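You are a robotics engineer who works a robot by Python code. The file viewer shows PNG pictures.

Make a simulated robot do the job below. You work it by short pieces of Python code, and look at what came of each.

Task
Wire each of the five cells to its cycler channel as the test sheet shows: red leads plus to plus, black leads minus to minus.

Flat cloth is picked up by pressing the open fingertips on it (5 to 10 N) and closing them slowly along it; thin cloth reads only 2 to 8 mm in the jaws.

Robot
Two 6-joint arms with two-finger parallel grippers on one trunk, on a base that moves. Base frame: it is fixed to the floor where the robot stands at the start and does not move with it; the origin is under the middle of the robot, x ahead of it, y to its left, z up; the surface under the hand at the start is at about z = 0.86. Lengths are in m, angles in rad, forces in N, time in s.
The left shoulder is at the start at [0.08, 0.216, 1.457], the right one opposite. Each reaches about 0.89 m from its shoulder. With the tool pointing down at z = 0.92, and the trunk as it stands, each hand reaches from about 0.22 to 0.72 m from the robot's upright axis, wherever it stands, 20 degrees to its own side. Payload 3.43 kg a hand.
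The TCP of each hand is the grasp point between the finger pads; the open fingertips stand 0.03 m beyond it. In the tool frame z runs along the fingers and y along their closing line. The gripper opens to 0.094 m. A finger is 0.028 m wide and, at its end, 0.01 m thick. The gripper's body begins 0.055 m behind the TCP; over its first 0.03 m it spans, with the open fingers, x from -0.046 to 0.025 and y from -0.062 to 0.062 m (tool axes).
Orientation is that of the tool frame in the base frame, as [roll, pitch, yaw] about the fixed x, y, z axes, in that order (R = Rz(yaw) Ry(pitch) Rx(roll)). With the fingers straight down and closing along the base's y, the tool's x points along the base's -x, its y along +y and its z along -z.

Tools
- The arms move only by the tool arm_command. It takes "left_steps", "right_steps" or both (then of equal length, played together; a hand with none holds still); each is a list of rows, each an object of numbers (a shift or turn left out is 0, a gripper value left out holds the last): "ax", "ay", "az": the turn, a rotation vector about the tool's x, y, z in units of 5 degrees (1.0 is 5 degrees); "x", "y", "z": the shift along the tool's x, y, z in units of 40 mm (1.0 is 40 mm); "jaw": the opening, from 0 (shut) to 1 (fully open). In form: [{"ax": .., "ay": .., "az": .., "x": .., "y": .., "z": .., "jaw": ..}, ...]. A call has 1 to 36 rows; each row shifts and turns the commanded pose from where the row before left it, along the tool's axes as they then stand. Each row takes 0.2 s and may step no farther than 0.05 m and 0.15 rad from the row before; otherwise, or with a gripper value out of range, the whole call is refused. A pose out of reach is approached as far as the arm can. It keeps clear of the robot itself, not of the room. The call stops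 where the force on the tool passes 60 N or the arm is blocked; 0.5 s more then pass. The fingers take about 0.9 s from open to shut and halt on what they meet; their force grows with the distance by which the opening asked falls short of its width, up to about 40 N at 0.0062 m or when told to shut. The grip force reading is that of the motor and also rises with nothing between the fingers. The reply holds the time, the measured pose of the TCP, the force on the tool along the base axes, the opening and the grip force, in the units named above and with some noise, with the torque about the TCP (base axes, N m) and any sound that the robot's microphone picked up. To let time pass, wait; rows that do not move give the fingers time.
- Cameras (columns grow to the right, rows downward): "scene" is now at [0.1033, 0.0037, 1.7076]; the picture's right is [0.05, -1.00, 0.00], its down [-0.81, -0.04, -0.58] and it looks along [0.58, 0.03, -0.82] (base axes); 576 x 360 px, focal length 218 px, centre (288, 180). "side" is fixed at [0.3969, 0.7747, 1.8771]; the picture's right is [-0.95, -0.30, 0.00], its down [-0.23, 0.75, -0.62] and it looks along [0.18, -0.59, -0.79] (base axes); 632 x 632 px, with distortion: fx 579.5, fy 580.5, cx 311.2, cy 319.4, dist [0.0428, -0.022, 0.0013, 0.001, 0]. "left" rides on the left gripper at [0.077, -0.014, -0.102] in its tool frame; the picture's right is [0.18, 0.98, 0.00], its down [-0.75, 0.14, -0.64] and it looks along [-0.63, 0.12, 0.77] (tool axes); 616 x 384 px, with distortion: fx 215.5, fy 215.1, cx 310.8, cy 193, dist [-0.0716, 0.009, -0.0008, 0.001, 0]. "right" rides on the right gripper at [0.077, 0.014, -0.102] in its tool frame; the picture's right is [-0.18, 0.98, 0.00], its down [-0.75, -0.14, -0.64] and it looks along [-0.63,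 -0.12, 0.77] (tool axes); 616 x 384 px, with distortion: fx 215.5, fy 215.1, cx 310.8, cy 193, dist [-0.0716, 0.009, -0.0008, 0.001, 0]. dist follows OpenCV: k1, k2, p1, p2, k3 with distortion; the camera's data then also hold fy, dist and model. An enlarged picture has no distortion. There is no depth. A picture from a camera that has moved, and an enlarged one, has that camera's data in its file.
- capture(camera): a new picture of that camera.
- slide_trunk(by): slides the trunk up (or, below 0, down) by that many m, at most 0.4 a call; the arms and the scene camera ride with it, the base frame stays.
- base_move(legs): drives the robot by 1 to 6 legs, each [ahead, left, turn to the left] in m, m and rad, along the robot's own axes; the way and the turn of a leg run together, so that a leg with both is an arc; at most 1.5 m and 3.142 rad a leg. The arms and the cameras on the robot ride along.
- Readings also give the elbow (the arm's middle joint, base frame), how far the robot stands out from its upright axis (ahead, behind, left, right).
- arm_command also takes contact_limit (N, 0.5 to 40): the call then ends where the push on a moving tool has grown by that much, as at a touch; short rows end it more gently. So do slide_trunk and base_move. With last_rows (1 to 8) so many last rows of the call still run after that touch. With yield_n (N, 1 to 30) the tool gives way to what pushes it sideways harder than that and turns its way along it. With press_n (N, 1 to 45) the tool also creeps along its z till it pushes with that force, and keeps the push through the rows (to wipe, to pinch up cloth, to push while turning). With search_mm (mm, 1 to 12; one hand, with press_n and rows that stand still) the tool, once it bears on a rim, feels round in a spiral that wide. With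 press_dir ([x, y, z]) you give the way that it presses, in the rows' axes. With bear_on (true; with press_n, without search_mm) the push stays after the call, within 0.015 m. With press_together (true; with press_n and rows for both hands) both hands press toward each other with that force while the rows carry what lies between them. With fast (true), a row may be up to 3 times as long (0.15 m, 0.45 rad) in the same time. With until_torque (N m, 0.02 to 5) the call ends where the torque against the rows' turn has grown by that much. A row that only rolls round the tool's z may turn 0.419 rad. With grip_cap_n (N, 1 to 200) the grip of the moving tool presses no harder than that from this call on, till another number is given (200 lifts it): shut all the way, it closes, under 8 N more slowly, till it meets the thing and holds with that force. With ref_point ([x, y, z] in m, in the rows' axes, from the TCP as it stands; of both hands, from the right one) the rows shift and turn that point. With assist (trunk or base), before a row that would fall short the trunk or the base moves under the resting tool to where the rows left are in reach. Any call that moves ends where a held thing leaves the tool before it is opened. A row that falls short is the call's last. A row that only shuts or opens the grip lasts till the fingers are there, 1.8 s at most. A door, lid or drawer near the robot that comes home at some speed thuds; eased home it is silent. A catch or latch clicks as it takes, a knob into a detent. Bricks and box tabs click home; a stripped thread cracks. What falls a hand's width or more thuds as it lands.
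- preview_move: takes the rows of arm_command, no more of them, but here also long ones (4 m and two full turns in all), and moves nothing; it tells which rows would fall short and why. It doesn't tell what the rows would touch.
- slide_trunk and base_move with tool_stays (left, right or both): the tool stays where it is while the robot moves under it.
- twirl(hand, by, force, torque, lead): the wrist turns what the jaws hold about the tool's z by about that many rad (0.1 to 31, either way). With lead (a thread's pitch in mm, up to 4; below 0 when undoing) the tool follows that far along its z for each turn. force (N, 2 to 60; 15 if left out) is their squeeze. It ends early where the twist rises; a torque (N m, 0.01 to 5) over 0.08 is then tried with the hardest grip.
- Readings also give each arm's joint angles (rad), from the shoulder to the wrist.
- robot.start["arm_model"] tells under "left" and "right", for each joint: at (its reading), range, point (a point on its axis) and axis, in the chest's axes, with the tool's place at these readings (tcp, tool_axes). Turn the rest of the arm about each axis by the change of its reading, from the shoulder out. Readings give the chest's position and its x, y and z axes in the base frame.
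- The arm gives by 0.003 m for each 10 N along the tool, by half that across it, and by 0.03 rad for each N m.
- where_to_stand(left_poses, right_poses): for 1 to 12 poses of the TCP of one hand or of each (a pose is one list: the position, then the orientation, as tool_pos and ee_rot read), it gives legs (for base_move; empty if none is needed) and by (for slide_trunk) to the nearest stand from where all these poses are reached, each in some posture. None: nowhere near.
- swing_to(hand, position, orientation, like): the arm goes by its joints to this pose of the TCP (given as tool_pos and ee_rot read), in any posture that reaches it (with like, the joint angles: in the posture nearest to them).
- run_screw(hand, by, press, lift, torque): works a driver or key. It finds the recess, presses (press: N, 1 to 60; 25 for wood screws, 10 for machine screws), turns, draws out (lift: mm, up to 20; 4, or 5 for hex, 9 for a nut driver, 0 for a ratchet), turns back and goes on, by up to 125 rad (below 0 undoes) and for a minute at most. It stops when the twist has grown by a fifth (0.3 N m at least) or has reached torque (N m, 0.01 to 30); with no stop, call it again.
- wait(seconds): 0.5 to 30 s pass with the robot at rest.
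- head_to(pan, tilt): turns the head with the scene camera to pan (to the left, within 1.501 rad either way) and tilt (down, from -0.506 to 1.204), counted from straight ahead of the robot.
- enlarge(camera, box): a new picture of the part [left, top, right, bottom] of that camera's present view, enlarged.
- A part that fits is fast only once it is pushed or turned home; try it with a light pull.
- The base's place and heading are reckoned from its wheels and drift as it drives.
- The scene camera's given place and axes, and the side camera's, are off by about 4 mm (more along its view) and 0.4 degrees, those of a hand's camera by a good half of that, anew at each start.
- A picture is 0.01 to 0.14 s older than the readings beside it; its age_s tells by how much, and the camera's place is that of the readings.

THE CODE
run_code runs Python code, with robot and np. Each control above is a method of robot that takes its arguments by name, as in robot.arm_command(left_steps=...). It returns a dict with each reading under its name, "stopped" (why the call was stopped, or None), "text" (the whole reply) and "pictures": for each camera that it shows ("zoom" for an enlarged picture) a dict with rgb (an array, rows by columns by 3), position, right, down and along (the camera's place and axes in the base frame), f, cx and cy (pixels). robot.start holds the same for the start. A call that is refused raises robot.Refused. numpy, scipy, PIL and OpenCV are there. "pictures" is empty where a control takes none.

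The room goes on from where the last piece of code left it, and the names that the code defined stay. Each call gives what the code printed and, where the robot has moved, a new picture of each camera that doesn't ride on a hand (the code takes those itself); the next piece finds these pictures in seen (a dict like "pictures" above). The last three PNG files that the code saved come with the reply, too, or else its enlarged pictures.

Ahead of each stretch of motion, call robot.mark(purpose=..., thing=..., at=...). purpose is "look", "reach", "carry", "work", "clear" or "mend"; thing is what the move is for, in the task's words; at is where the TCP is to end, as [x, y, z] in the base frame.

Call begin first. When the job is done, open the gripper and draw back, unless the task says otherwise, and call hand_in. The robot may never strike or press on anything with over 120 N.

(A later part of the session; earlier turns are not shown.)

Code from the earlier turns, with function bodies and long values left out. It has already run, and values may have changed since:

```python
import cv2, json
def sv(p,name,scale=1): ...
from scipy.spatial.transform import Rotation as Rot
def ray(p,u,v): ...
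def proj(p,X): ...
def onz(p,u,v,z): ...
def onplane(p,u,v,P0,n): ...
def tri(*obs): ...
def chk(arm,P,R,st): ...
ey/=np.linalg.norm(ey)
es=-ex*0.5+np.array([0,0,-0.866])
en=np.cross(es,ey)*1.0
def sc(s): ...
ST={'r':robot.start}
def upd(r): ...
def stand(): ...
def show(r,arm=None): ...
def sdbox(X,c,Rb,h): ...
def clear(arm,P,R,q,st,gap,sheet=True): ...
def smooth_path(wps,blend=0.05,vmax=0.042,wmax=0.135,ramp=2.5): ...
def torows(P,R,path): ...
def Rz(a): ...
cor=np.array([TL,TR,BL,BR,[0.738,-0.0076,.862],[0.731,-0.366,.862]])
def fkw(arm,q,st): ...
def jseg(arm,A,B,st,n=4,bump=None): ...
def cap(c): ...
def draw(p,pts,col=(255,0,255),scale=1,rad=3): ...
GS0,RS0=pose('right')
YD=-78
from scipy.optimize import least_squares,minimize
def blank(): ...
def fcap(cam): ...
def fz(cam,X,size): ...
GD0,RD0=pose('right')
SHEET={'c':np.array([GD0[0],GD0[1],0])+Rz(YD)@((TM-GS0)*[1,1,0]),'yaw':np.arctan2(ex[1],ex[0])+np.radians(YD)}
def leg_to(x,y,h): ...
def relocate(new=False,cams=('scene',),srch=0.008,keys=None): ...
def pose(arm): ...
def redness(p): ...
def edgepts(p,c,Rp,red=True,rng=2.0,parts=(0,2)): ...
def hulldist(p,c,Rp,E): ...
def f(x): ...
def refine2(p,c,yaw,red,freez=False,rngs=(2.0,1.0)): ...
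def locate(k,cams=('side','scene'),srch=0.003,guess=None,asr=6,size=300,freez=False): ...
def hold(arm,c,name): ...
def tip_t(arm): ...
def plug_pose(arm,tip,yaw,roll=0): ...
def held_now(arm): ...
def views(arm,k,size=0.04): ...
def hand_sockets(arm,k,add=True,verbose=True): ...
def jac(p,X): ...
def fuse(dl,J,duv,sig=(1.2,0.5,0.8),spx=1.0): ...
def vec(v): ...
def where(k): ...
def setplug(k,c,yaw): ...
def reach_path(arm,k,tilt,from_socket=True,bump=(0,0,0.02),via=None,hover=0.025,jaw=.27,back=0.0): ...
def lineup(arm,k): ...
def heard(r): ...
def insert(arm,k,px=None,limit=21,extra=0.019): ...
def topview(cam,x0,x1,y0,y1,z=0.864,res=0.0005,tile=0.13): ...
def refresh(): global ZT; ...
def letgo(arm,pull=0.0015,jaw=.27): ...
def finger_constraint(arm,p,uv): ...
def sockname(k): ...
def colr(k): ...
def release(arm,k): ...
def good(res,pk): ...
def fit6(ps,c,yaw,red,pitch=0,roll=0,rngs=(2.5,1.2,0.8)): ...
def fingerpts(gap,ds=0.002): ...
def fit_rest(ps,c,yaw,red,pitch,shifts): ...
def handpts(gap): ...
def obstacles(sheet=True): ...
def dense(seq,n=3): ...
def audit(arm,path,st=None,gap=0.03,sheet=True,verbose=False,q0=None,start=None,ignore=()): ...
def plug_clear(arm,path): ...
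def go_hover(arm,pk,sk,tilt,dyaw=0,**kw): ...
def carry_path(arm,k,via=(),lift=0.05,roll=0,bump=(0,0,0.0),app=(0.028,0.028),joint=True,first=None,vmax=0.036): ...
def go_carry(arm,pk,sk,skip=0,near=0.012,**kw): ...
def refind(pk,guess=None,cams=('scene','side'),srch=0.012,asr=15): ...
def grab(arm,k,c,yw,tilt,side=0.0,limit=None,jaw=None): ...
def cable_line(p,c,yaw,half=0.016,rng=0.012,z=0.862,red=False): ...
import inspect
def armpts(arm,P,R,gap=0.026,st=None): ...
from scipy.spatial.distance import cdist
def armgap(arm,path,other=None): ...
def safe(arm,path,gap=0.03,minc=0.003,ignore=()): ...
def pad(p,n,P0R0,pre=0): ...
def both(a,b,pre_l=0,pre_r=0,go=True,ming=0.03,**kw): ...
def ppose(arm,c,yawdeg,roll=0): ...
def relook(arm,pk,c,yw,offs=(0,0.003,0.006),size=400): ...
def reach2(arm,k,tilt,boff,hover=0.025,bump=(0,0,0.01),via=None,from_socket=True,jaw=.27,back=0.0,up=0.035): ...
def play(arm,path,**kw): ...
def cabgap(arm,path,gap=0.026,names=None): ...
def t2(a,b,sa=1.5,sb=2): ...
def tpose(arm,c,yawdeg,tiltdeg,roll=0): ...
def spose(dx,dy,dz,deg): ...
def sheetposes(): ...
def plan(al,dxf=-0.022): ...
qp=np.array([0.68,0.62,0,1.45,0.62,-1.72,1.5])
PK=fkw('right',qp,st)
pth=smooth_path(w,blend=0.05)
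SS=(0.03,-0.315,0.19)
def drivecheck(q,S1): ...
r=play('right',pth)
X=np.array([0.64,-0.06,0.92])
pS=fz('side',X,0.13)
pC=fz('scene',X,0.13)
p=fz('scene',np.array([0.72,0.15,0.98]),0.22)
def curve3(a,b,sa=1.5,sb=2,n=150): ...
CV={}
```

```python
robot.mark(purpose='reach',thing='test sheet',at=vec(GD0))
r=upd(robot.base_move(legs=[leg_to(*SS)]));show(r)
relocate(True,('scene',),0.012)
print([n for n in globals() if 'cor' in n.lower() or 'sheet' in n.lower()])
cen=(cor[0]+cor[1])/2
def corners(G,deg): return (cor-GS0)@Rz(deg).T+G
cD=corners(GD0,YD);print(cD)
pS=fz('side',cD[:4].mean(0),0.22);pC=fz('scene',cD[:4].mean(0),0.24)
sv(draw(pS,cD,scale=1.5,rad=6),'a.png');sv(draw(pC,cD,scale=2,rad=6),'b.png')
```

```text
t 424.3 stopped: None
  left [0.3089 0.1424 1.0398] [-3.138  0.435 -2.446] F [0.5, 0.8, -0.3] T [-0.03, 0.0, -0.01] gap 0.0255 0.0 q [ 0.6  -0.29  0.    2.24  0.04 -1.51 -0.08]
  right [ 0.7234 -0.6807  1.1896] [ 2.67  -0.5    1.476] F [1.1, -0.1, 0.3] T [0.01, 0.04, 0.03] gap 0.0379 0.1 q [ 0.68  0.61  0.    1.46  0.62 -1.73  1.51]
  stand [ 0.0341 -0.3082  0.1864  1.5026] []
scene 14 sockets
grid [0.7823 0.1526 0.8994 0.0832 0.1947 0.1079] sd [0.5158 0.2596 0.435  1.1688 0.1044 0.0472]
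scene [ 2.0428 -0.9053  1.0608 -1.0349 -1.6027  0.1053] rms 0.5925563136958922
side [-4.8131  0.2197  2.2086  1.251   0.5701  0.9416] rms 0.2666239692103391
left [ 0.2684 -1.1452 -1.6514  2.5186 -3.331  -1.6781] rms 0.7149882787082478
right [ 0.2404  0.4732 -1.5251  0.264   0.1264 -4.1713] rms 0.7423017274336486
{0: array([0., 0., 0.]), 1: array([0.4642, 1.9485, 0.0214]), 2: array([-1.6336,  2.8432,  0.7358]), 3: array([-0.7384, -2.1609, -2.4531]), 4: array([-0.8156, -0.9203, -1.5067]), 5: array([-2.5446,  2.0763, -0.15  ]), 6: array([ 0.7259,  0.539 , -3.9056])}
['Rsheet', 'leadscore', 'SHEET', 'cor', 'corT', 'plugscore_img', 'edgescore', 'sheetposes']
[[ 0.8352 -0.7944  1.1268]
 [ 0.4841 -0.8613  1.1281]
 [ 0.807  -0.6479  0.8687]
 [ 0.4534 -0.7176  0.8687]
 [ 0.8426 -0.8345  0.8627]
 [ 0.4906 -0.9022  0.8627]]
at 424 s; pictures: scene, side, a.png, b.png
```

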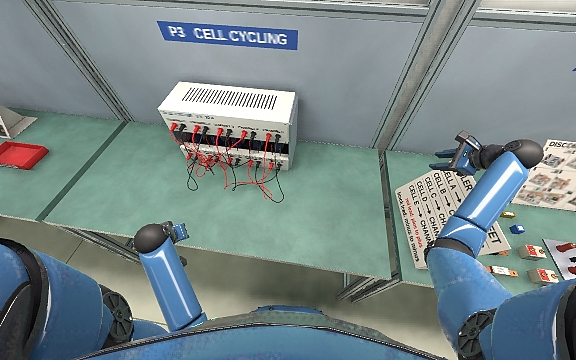

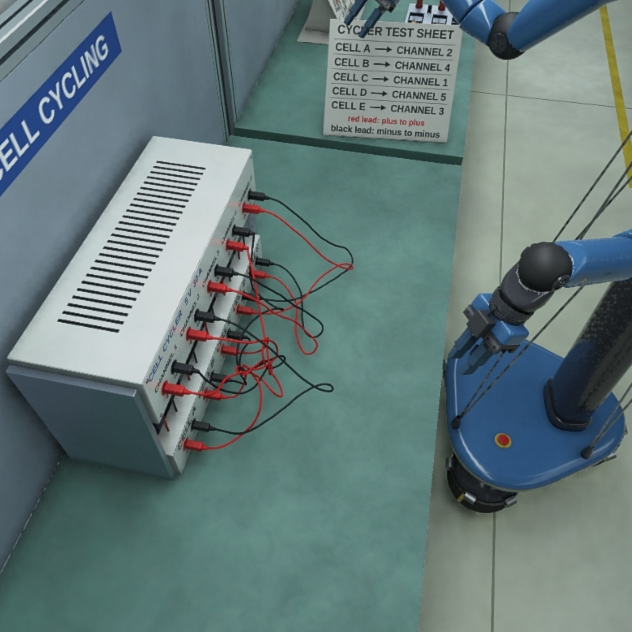

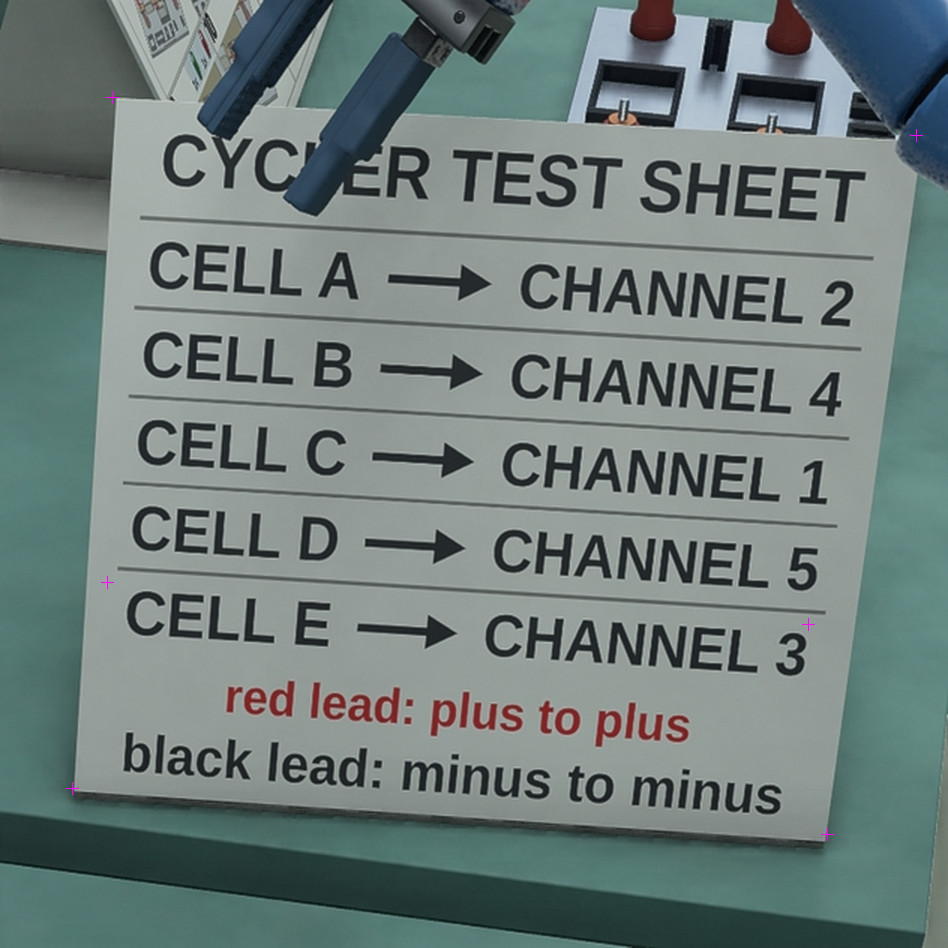

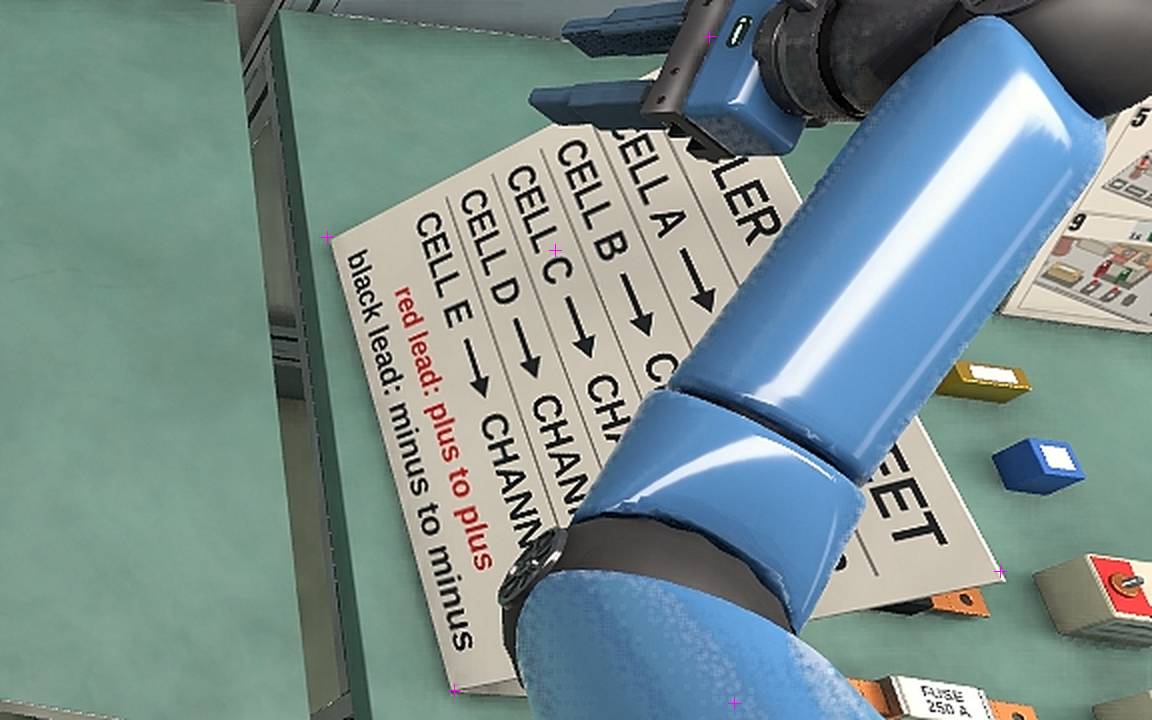

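```python
obsS={0:(117,99),2:(75,792),3:(826,841)};obsC={2:(331,243),3:(454,694),1:(1005,579)}
def fres(v):
    c=corners(GD0+np.r_[v[:3]]*1e-3,YD+v[3]);r=[]
    for i,u in obsS.items(): r+=list((proj(pS,c[i])+.5)*1.5-.5-u)
    for i,u in obsC.items(): r+=list((proj(pC,c[i])+.5)*2-.5-u)
    return np.array(r)
o=least_squares(fres,[0,0,0,0]);print(o.x,np.round(o.fun,1))
GD1=GD0+np.r_[o.x[:2]*1e-3,-0.0007];YD1=YD+o.x[3];RD1=Rz(YD1)@RS0
SHEET['c']=np.r_[corners(GD1,YD1)[:2].mean(0)[:2],0];SHEET['yaw']=np.radians(YD1-1.22)
P,R=pose('right');st=stand()
Pu=GD1+Rz(YD1)@(-0.075*es-0.02*ey);Pn=GD1+Rz(YD1)@(-0.042*es-0.011*ey)
w=[(P,R,0.4)]+jseg('right',(P,R),(Pu,RD1),st,5,(0,0,0.03))+[(Pu,RD1,0.4),(Pn,RD1,0.4)]
pth=smooth_path(w,blend=0.03,vmax=0.035)
print(safe('right',pth),np.array([np.r_[p[0],sc(chk('right',p[0],p[1],st))] for p in pth]));blank()
```

```text
[-1.1453 -4.6454 -4.432  -0.3732] [ 1.   2.6  0.5 -1.8  1.7 -2.1  1.3 -1.7  2.5 -0.3 -3.6 -0.9]
  rows 14 joint margin 0.22  reach 0.061 jump 0.03 {'sheet/fing': (0.013, 13)}
  other arm 0.342 at row 0
True [[ 0.7232 -0.6848  1.1912  0.2726]
 [ 0.7207 -0.6962  1.1956  0.2615]
 [ 0.7163 -0.7151  1.2026  0.2457]
 [ 0.711  -0.7339  1.2077  0.2346]
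 [ 0.705  -0.7525  1.211   0.2278]
 [ 0.6982 -0.771   1.2125  0.225 ]
 [ 0.6906 -0.7894  1.2121  0.2259]
 [ 0.6823 -0.8075  1.2098  0.2303]
 [ 0.6733 -0.8255  1.2058  0.238 ]
 [ 0.6635 -0.8432  1.1999  0.2488]
 [ 0.653  -0.8604  1.1921  0.2625]
 [ 0.6458 -0.8699  1.1799  0.2861]
 [ 0.6479 -0.8616  1.1619  0.3158]
 [ 0.649  -0.8581  1.1562  0.3261]]
at 424 s; pictures: scene, side, a.png
```

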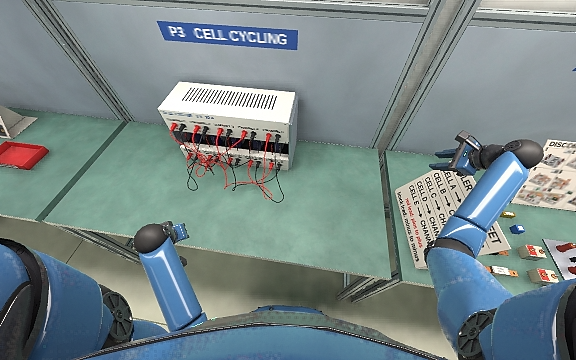

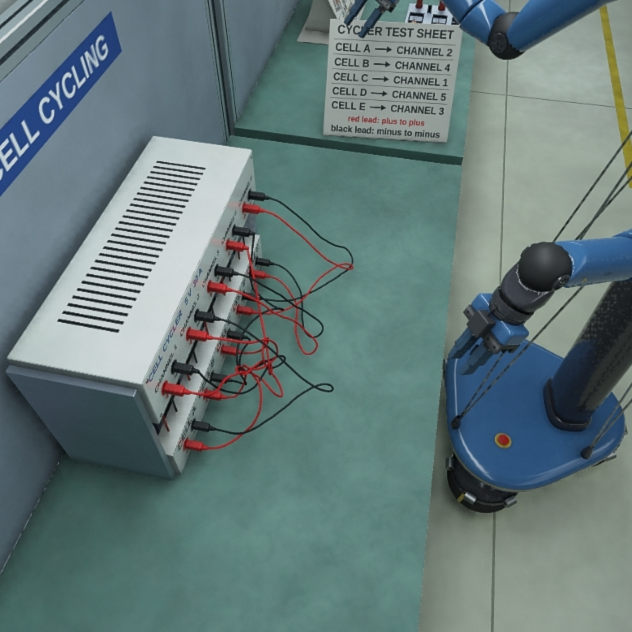

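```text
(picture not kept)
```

```python
robot.mark(purpose='reach',thing='test sheet',at=vec(GD1))
r=play('right',pth);show(r,'right')
ph=fcap('right');c=corners(GD1,YD1)
pts=[c[0]+(c[1]-c[0])*t for t in np.linspace(0,0.6,13)]+[c[0]+(c[2]-c[0])*t for t in np.linspace(0,1,5)]
sv(draw(ph,pts,scale=2,rad=4),'a.png')
pz=fz('right',c[0]+(c[1]-c[0])*0.36,0.04);sv(draw(pz,pts,scale=1.6,rad=5),'b.png')
```

```text
t 427.4 stopped: None
  right [ 0.6477 -0.859   1.1559] [-2.463 -0.649 -0.27 ] F [-1.0, -0.1, 0.0] T [0.0, -0.01, 0.03] gap 0.0379 0.1 q [ 1.07  0.71  0.    1.08  0.91 -1.68  2.45]
  stand [ 0.0316 -0.3116  0.1862  1.5022] ["right joints allow a turn about the tool's z of: [0.524, -5.411]"]
at 427 s; pictures: scene, side, a.png, b.png
```

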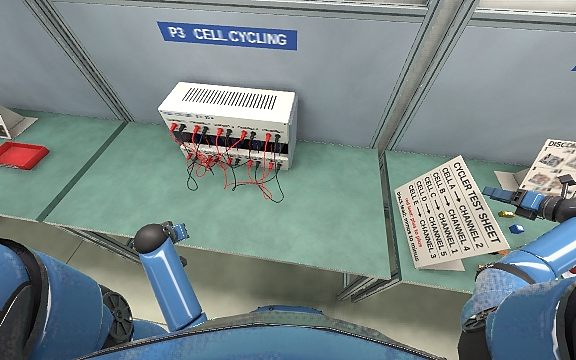

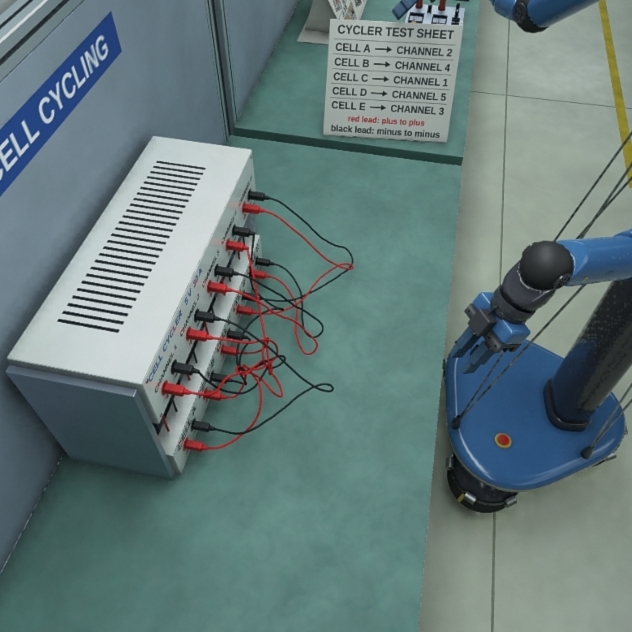

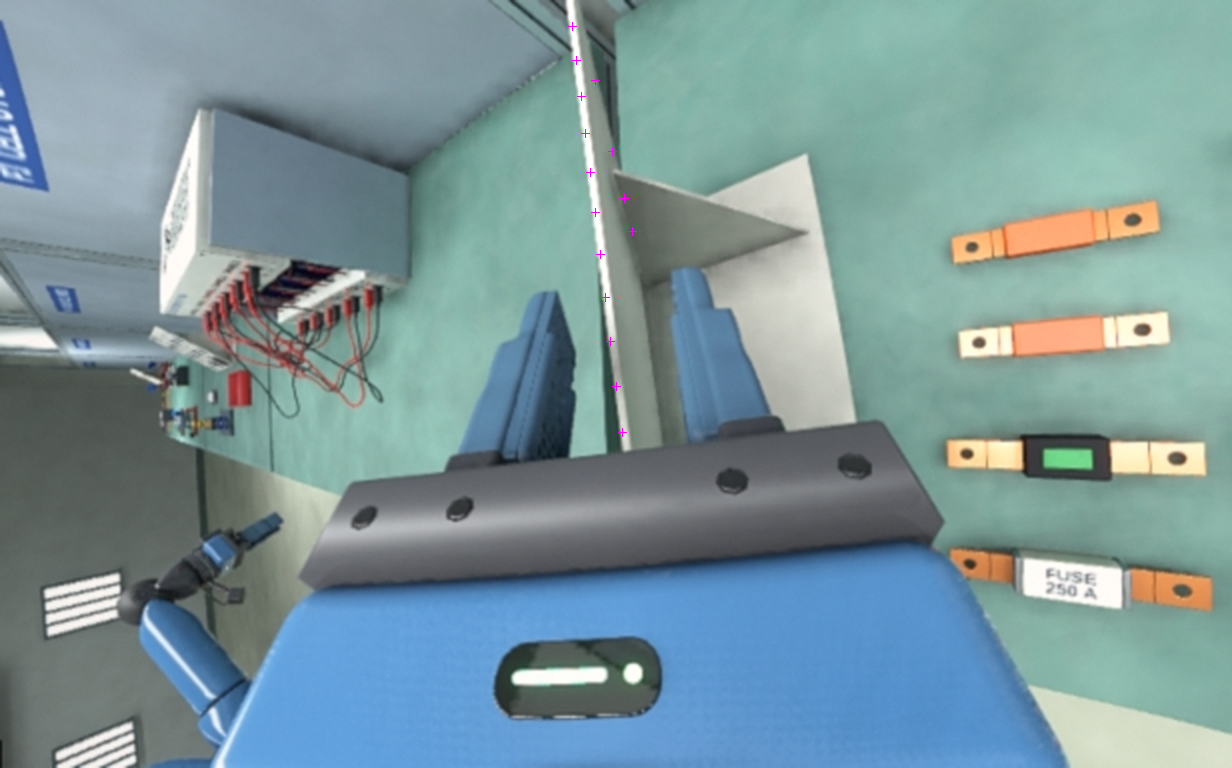

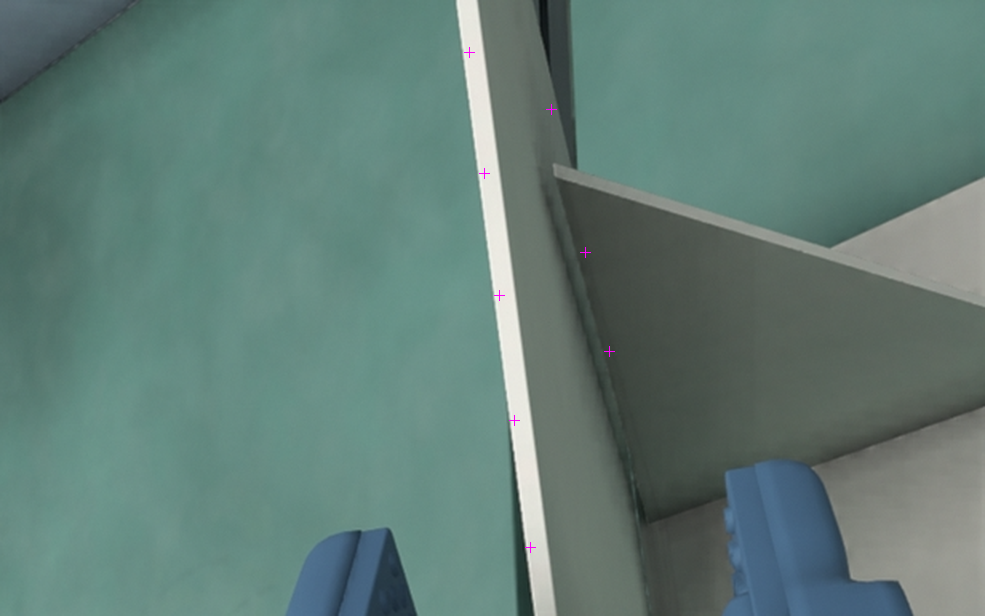

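```python
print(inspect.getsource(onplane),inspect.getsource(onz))
f2=lambda u:((u[0]+.5)/2-.5,(u[1]+.5)/2-.5)
toS=lambda X:(np.array(X)-GD1)@Rz(YD1)+GS0
def hit(p,u,X0,n):
    o,d=ray(p,*u);return o+d*((X0-o)@n)/(d@n)
tip=hit(ph,f2((806,232)),np.array([0,0,0.864]),np.array([0,0,1.]));cn=hit(ph,f2((806,155)),np.array([0,0,0.864]),np.array([0,0,1.]))
print('foot corner',toS(cn),'gusset tip',toS(tip))
nD=Rz(YD1)@ey
for u in((617,172),(645,290)): print(toS(hit(ph,f2(u),tip,nD)))
# plate offset along the closing line
P,R=pose('right');enD=Rz(YD1)@en;esD=Rz(YD1)@es
for u in((470.5,52),(486,173),(503,295),(519,420),(535,547)):
    X=hit(pz,((u[0]+.5)/1.6-.5,(u[1]+.5)/1.6-.5),c[0],esD);print(round((X-GD1)@enD*1e3,1),end=' ')
print('now',(P-GD1)@enD*1e3);blank()
```

```text
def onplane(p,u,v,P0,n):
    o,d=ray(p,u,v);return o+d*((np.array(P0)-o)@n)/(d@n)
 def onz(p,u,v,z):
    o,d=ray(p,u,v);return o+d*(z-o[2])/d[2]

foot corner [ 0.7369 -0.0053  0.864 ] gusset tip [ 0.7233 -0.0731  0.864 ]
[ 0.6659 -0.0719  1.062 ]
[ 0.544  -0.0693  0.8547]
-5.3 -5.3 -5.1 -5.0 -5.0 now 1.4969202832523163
at 427 s; pictures: a.png
```

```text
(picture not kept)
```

```python
P,R=pose('right')
Gg=GD1-0.0005*enD
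pth=smooth_path([(P,R,0.4),(Gg,RD1,0.3)],vmax=0.014,ramp=1.5)
r=upd(robot.arm_command(right_steps=torows(P,R,pth)+[{'jaw':0.16},{'jaw':0}]));show(r,'right')
P,R=pose('right');print((P-GD1)*1e3,np.degrees(Rot.from_matrix(R@RD1.T).as_rotvec()))
ph=fcap('right');sv(draw(ph,pts,scale=2,rad=4),'a.png')
pS=fz('side',cD[:4].mean(0),0.22);sv(draw(pS,corners(GD1,YD1),scale=1.5,rad=6),'b.png')
```

```text
t 430.6 stopped: None
  right [ 0.6561 -0.8349  1.1207] [-2.465 -0.651 -0.267] F [-0.3, 0.3, -0.5] T [-0.06, -0.08, 0.03] gap 0.0068 40.0 q [ 1.03  0.65  0.    1.07  0.9  -1.61  2.42]
  stand [ 0.0318 -0.3119  0.1862  1.5022] ["right joints allow a turn about the tool's z of: [0.524, -5.411]"]
[-0.1492  0.3329  0.8426] [-0.1494 -0.2201  0.1217]
at 431 s; pictures: scene, side, a.png, b.png
```

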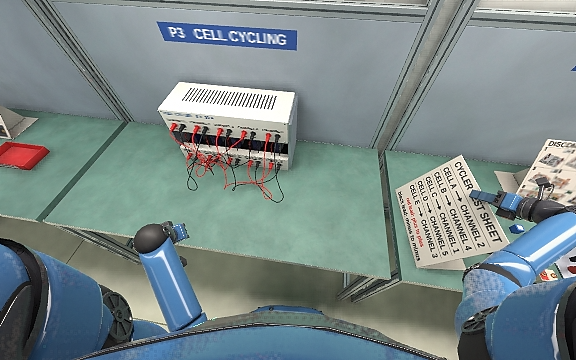

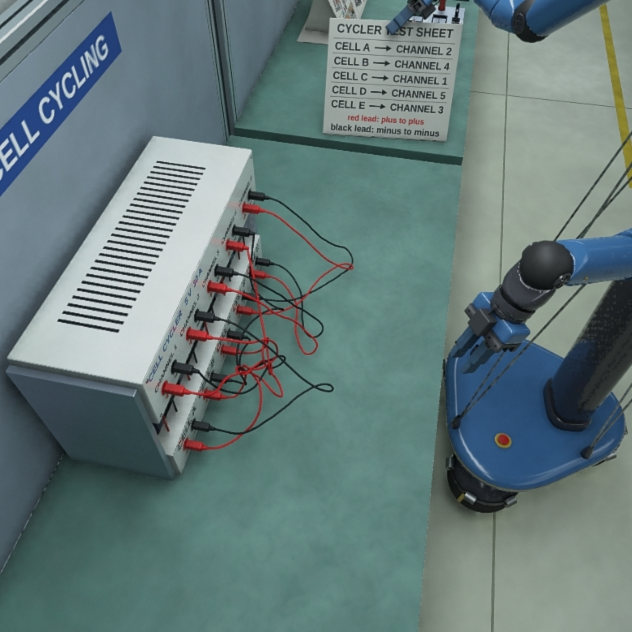

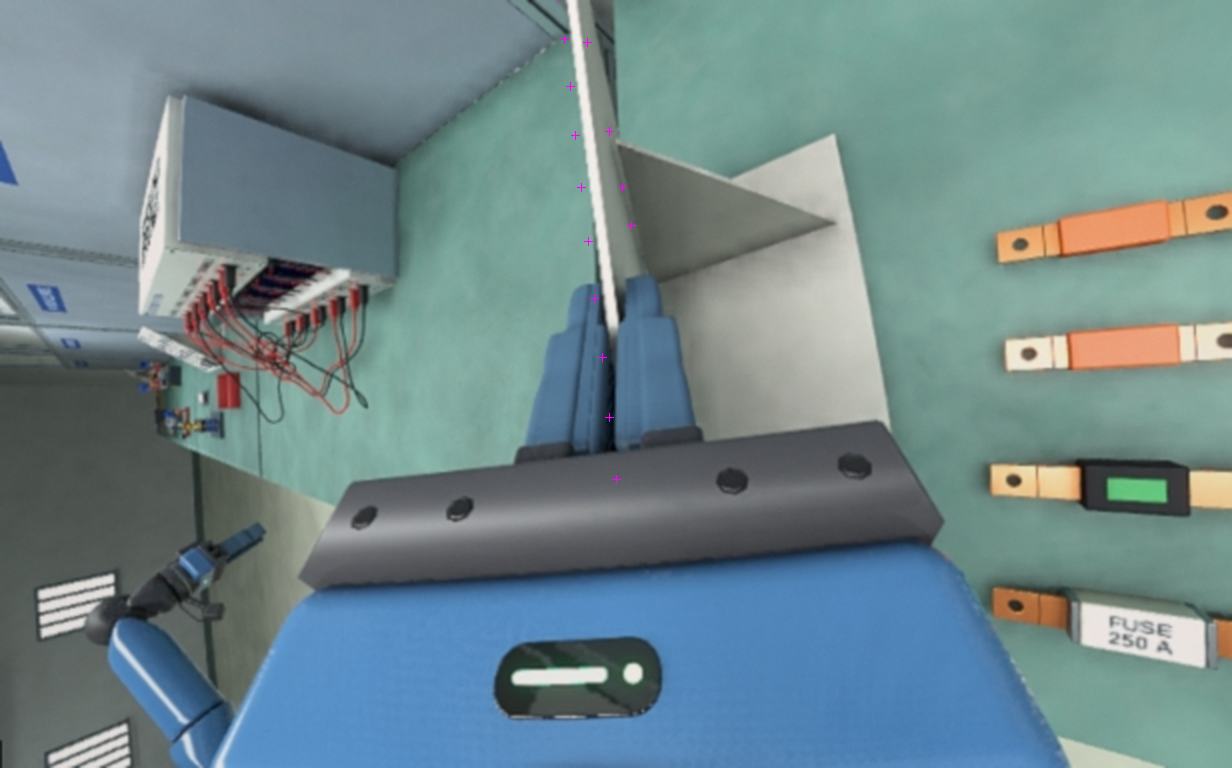

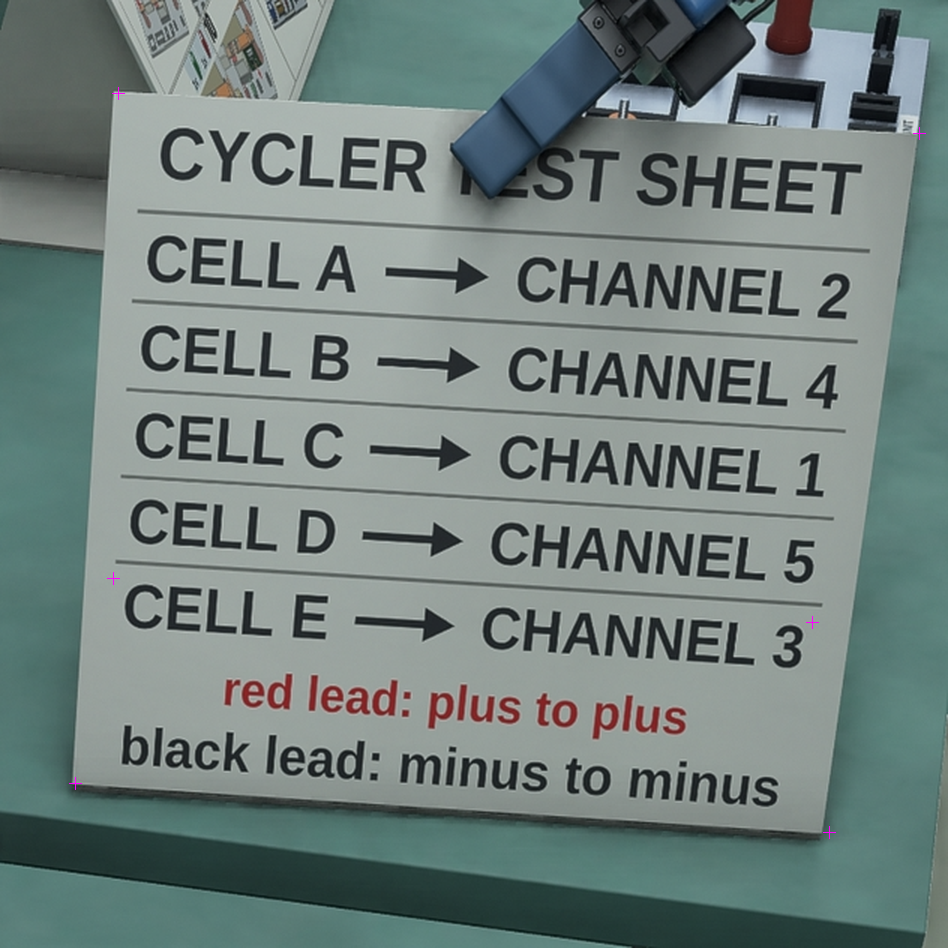

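```python
P,R=pose('right');Rrel=Rz(-YD1)@R;Zg=P[2]
sp=lambda dx,dy,dz,deg:(np.array([GS0[0]+dx,GS0[1]+dy,Zg+dz]),Rz(deg)@Rrel)
w=[(P,R),(P+[0.002,0.01,0.032],R),sp(0.02,-0.45,.035,-50),sp(0.0,-0.29,.022,-20),sp(-0.026,-0.16,.013,-2),sp(-0.027,-0.10,.012,0)]
pth=smooth_path(w,blend=0.06,vmax=0.028,wmax=0.075,ramp=3)
m,j=audit('right',pth,gap=0.007,sheet=False,start=(P,R),q0=np.array(ST['r']['right_joint angles']))
pv=robot.preview_move(right_steps=torows(P,R,pth if len(pth)<=36 else pth[1::2]))['text'];print(pv)
# the sheet's own clearance from the cycler, plugs and leads
def sheetpts():
    c=cor;u=np.linspace(0,1,9);pl=[(c[0]*(1-a)+c[1]*a)*(1-b)+(c[2]*(1-a)+c[3]*a)*b+0.003*en for a in u for b in np.linspace(0,1,21)]
    ft=[(c[4]*(1-a)+c[5]*a)*(1-b)+(c[2]*(1-a)+c[3]*a-[0,0,.006])*b for a in u for b in u]
    A,B,C=np.array([0.666,-0.072,1.062]),np.array([0.723,-0.073,0.864]),np.array([0.548,-0.07,0.864])
    gu=[A*(1-a)+(B*b+C*(1-b))*a for a in np.linspace(0,1,15) for b in np.linspace(0,1,15)]
    return [(np.array(x)-GS0)@RS0 for x in(pl,ft,gu)]
SP=sheetpts();cab=np.vstack([v[:,:3] for v in CV.values()]);obs=list(obstacles(False).values())
for p in pth[::2]+[pth[-1],sp(-0.026,-0.06,.01,0),sp(-0.024,-0.022,0,0)]:
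    Xs=[x@p[1].T+p[0] for x in SP];al=np.vstack(Xs)
    print(np.round(p[0],3),'cycler %.3f'%min(sdbox(al,*o).min() for o in obs),'leads',[round(float(cdist(x,cab).min()),3) for x in Xs],'low %.3f'%al[:,2].min())
blank()
```

```text
rows 26 joint margin 0.03 (21, array([ 0.17,  0.73,  0.  ,  0.98,  0.9 , -1.97,  2.11])) reach 0.042 jump 0.03 {}
every row is in reach
[ 0.656 -0.834  1.125] cycler 0.517 leads [0.536, 0.533, 0.535] low 0.866
[ 0.662 -0.812  1.149] cycler 0.495 leads [0.513, 0.511, 0.513] low 0.890
[ 0.675 -0.77   1.154] cycler 0.434 leads [0.46, 0.458, 0.459] low 0.895
[ 0.691 -0.718  1.154] cycler 0.368 leads [0.397, 0.395, 0.401] low 0.895
[ 0.705 -0.666  1.155] cycler 0.307 leads [0.334, 0.332, 0.345] low 0.896
[ 0.711 -0.617  1.153] cycler 0.259 leads [0.272, 0.27, 0.293] low 0.894
[ 0.708 -0.573  1.15 ] cycler 0.231 leads [0.214, 0.213, 0.247] low 0.891
[ 0.702 -0.529  1.147] cycler 0.215 leads [0.162, 0.161, 0.207] low 0.888
[ 0.696 -0.485  1.143] cycler 0.188 leads [0.118, 0.118, 0.175] low 0.884
[ 0.687 -0.433  1.14 ] cycler 0.140 leads [0.073, 0.08, 0.138] low 0.881
[ 0.677 -0.38   1.136] cycler 0.104 leads [0.039, 0.057, 0.102] low 0.877
[ 0.67  -0.329  1.133] cycler 0.074 leads [0.032, 0.034, 0.058] low 0.875
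[ 0.669 -0.293  1.133] cycler 0.056 leads [0.021, 0.023, 0.024] low 0.874
[ 0.669 -0.288  1.133] cycler 0.055 leads [0.019, 0.025, 0.02] low 0.874
[ 0.67  -0.248  1.131] cycler 0.052 leads [0.016, 0.019, 0.003] low 0.872
[ 0.672 -0.21   1.121] cycler 0.052 leads [0.008, 0.029, 0.003] low 0.862
at 431 s; pictures: scene, side, a.png
```

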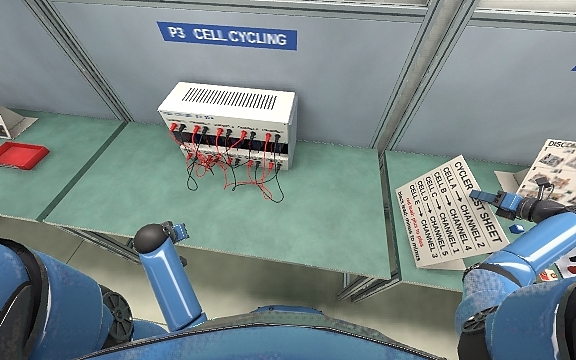

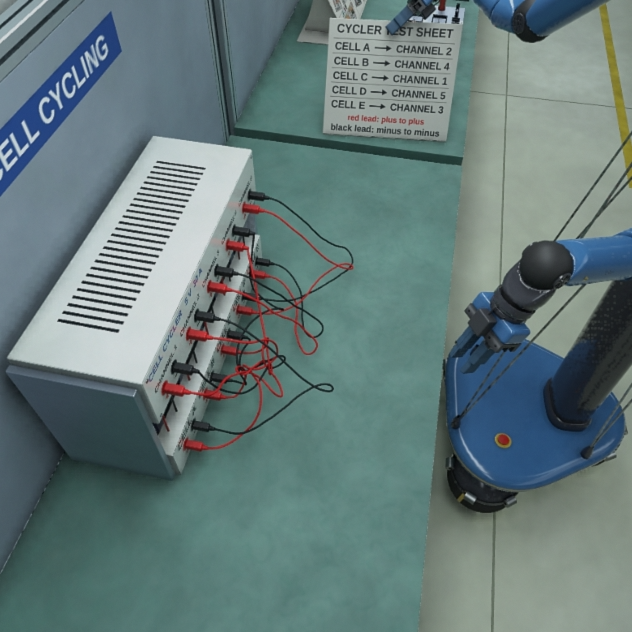

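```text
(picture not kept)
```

```python
w=[(P,R),(P+[0.002,0.01,0.032],R),sp(0.02,-0.45,.035,-50),sp(0.008,-0.29,.02,-22),sp(-0.017,-0.16,.012,-5),sp(-0.026,-0.10,.011,-0.5)]
pth=smooth_path(w,blend=0.06,vmax=0.028,wmax=0.075,ramp=3)
m,j=audit('right',pth,gap=0.007,sheet=False,start=(P,R),q0=np.array(ST['r']['right_joint angles']))
pv=robot.preview_move(right_steps=torows(P,R,pth))['text'];print(pv)
mc=min(cdist(np.vstack([x@p[1].T+p[0] for x in SP]),cab).min() for p in pth);print('leads',mc)
if m>0.04 and 'short' not in pv and mc>0.012:
    robot.mark(purpose='carry',thing='test sheet (back to its place)',at=vec(sp(-0.024,-0.022,0,0)[0]))
    r=play('right',pth);show(r,'right')
    P,R=pose('right');cn_=(cor-GS0)@RS0@R.T+P
    pS=fz('side',np.array([0.63,-0.15,0.97]),0.22);sv(draw(pS,cn_,scale=1.5,rad=6),'b.png')
    ph=fcap('right');sv(draw(ph,[],scale=2),'a.png')
```

```text
rows 25 joint margin 0.07 (20, array([ 0.18,  0.73,  0.  ,  0.97,  0.9 , -1.93,  2.13])) reach 0.042 jump 0.03 {}
every row is in reach
leads 0.015958642125705566
t 436.1 stopped: None
  right [ 0.6713 -0.2889  1.1353] [-2.454 -0.653  1.079] F [0.6, 0.6, -3.1] T [-0.04, -0.17, 0.0] gap 0.0068 40.1 q [ 0.06  0.76  0.    0.91  0.91 -1.88  2.14]
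  stand [ 0.0317 -0.3115  0.1862  1.5022] ["right joints allow a turn about the tool's z of: [0.873, -5.061]"]
at 436 s; pictures: scene, side, b.png, a.png
```

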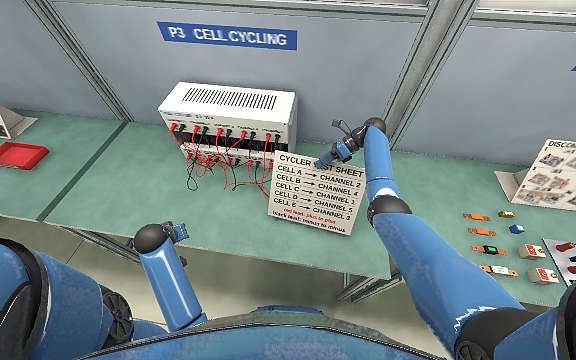

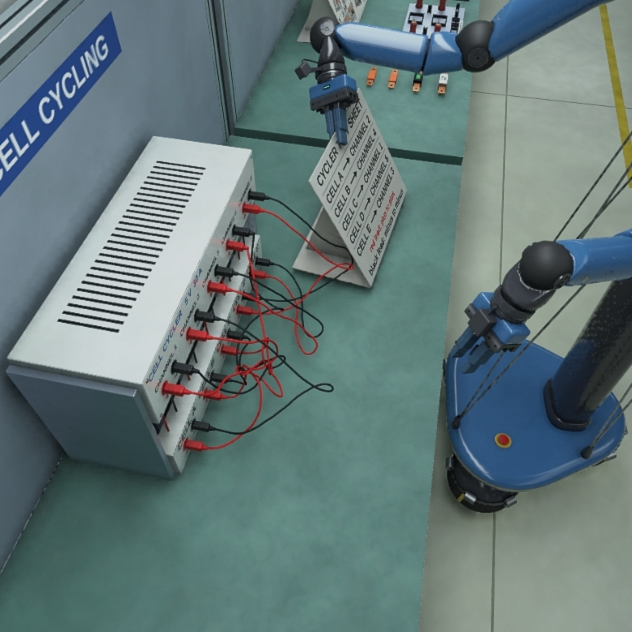

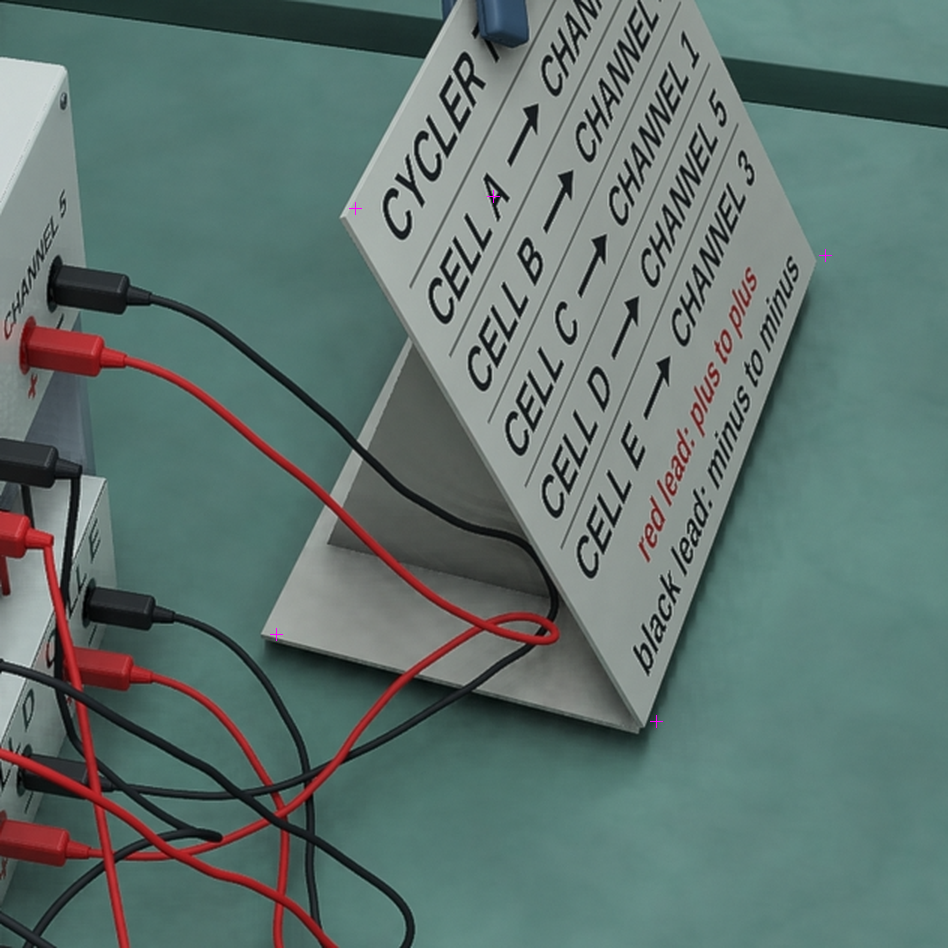

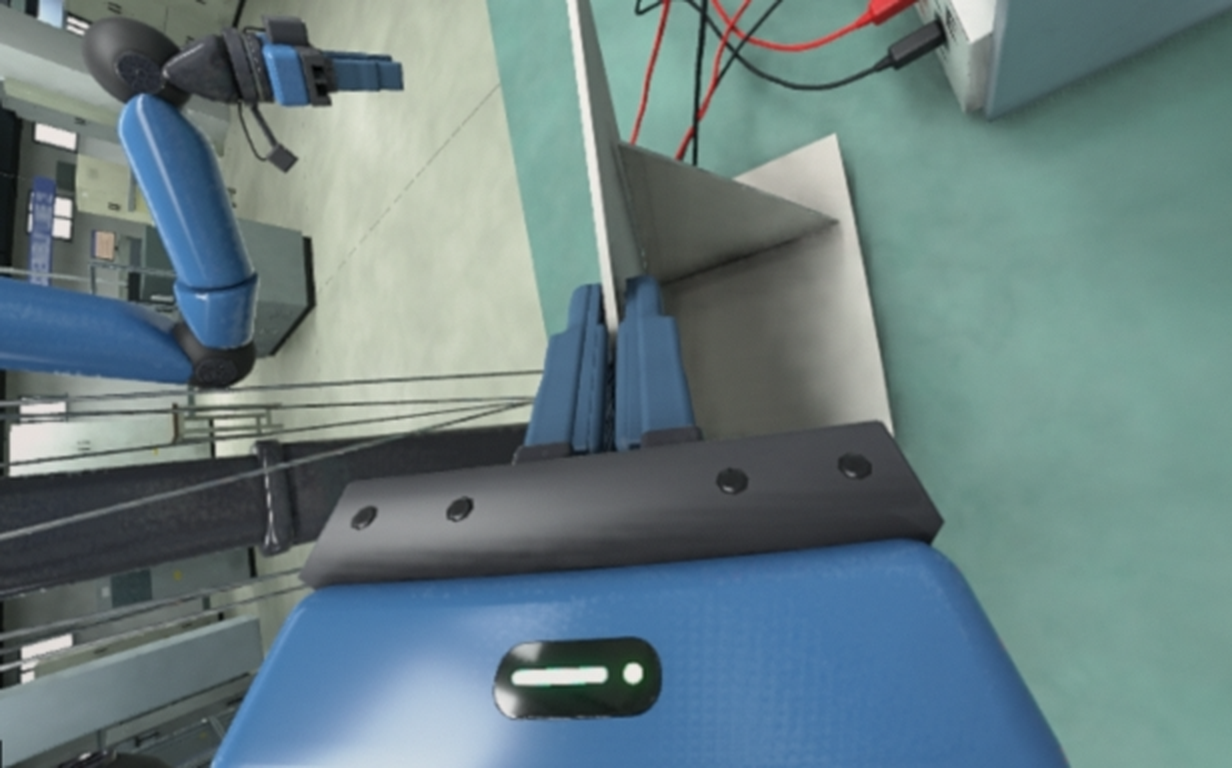

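```python
P,R=pose('right');E=np.array([0.6655,-0.210,Zg+0.009]);RE=Rz(0.3)@Rrel
pth=smooth_path([(P,R),(np.array([0.6655,-0.272,Zg+0.012]),RE),(E,RE)],vmax=0.015,blend=0.01,ramp=2)
m,j=audit('right',pth,gap=0.007,sheet=False,start=(P,R));pv=robot.preview_move(right_steps=torows(P,R,pth))['text'];print(pv)
if 'short' not in pv:
    r=play('right',pth,contact_limit=4);show(r,'right')
    pS=fz('side',np.array([0.65,-0.08,0.97]),0.2);sv(draw(pS,cor,scale=1.5,rad=6),'b.png')
    ph=fcap('right');sv(draw(ph,[],scale=2),'a.png')
```

```text
rows 8 joint margin 0.12  reach 0.029 jump 0.01 {}
every row is in reach
t 440.0 stopped: None
  right [ 0.6663 -0.2087  1.1292] [-2.472 -0.651  1.109] F [1.0, -0.3, -2.5] T [-0.04, -0.16, 0.01] gap 0.0068 40.2 q [-0.07  0.81  0.    0.81  0.89 -1.76  2.17]
  stand [ 0.0318 -0.3115  0.1862  1.5022] ["right joints allow a turn about the tool's z of: [0.698, -5.061]"]
at 440 s; pictures: scene, side, b.png, a.png
```

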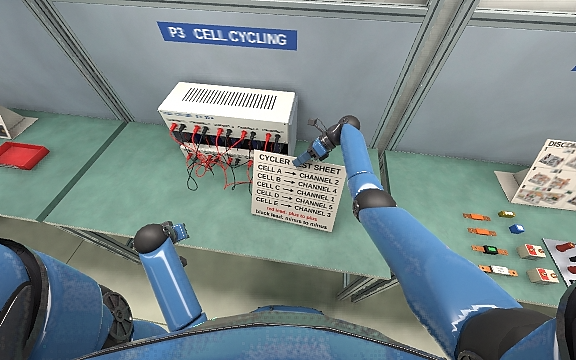

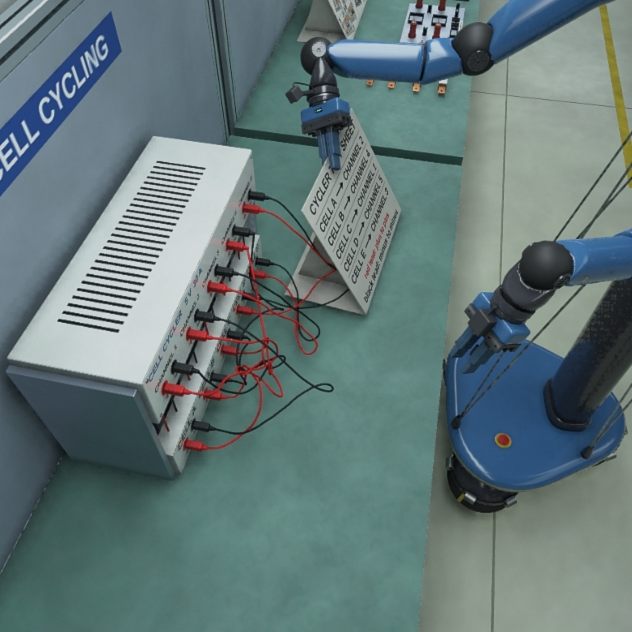

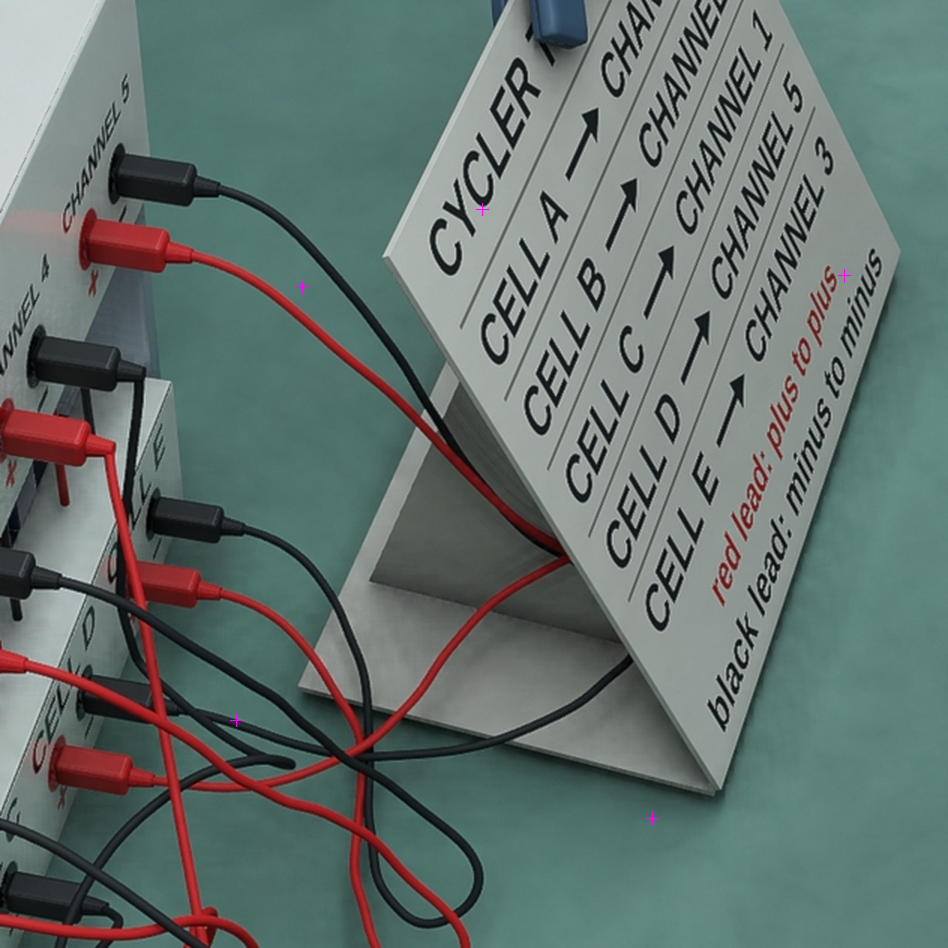

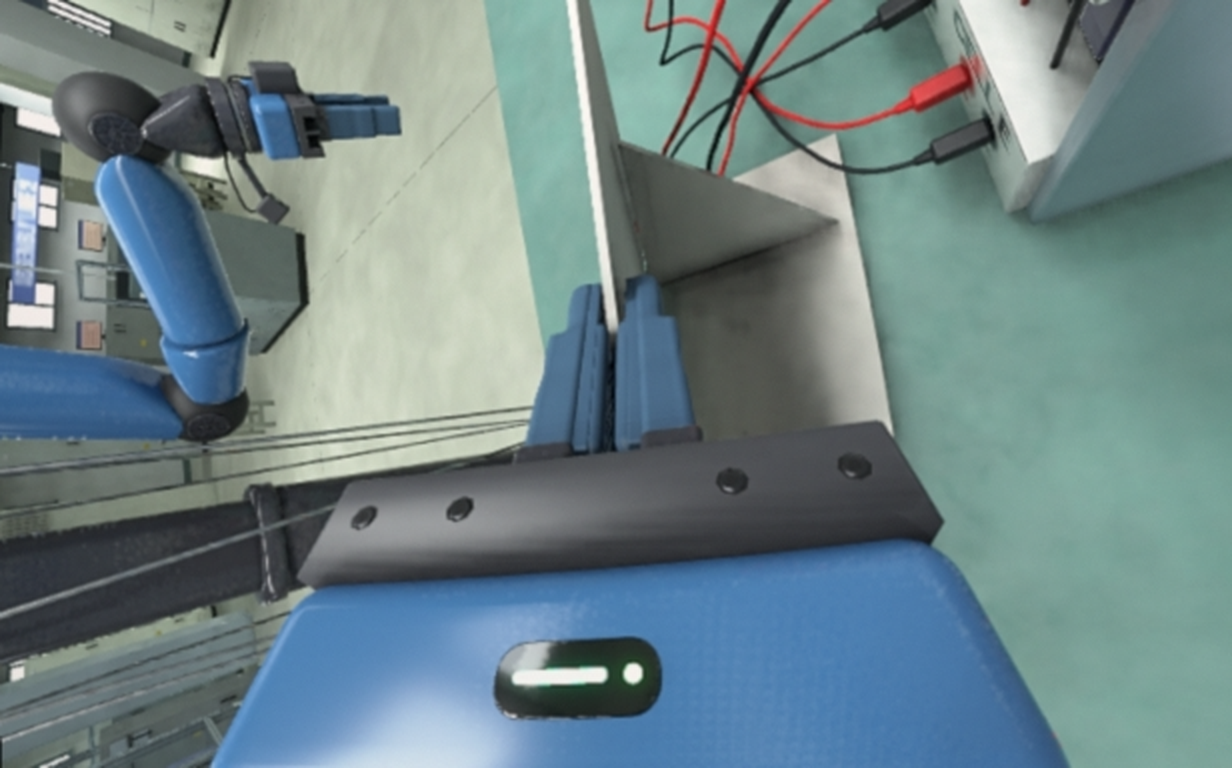

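```python
P,R=pose('right')
pth=[(np.array([P[0],P[1],z]),RE,None) for z in np.arange(P[2]-0.002,Zg-0.0045,-0.002)]
r=play('right',pth,contact_limit=4);show(r,'right');print(pose('right')[0],Zg)
s0=robot.start['pictures']['side'];s1=cap('side')
bx=(270,90,420,345)
A=cv2.resize(s0['rgb'][bx[1]:bx[3],bx[0]:bx[2]],None,fx=4,fy=4,interpolation=cv2.INTER_CUBIC);B=cv2.resize(s1['rgb'][bx[1]:bx[3],bx[0]:bx[2]],None,fx=4,fy=4,interpolation=cv2.INTER_CUBIC)
sv(np.hstack([A,B]),'a.png')
```

```text
t 441.9 stopped: stopped in row 6 (right hand): the force on the tool changed by as much as was asked; the commanded pose now lies on the row's line, as far along as the tool got
  right [ 0.6664 -0.2088  1.1207] [-2.457 -0.651  1.11 ] F [1.5, 0.1, -1.0] T [0.0, -0.06, -0.03] gap 0.0068 39.6 q [-0.07  0.83  0.    0.74  0.9  -1.74  2.13]
  stand [ 0.032  -0.3117  0.1861  1.5022] ["right joints allow a turn about the tool's z of: [0.873, -5.061]", "stopped in row 6 (right hand): the force on the tool changed by as much as was asked; the commanded pose now lies on the row's line, as far along as the tool got"]
[ 0.6664 -0.209   1.1207] 1.120642574385137
at 442 s; pictures: scene, side, a.png
```

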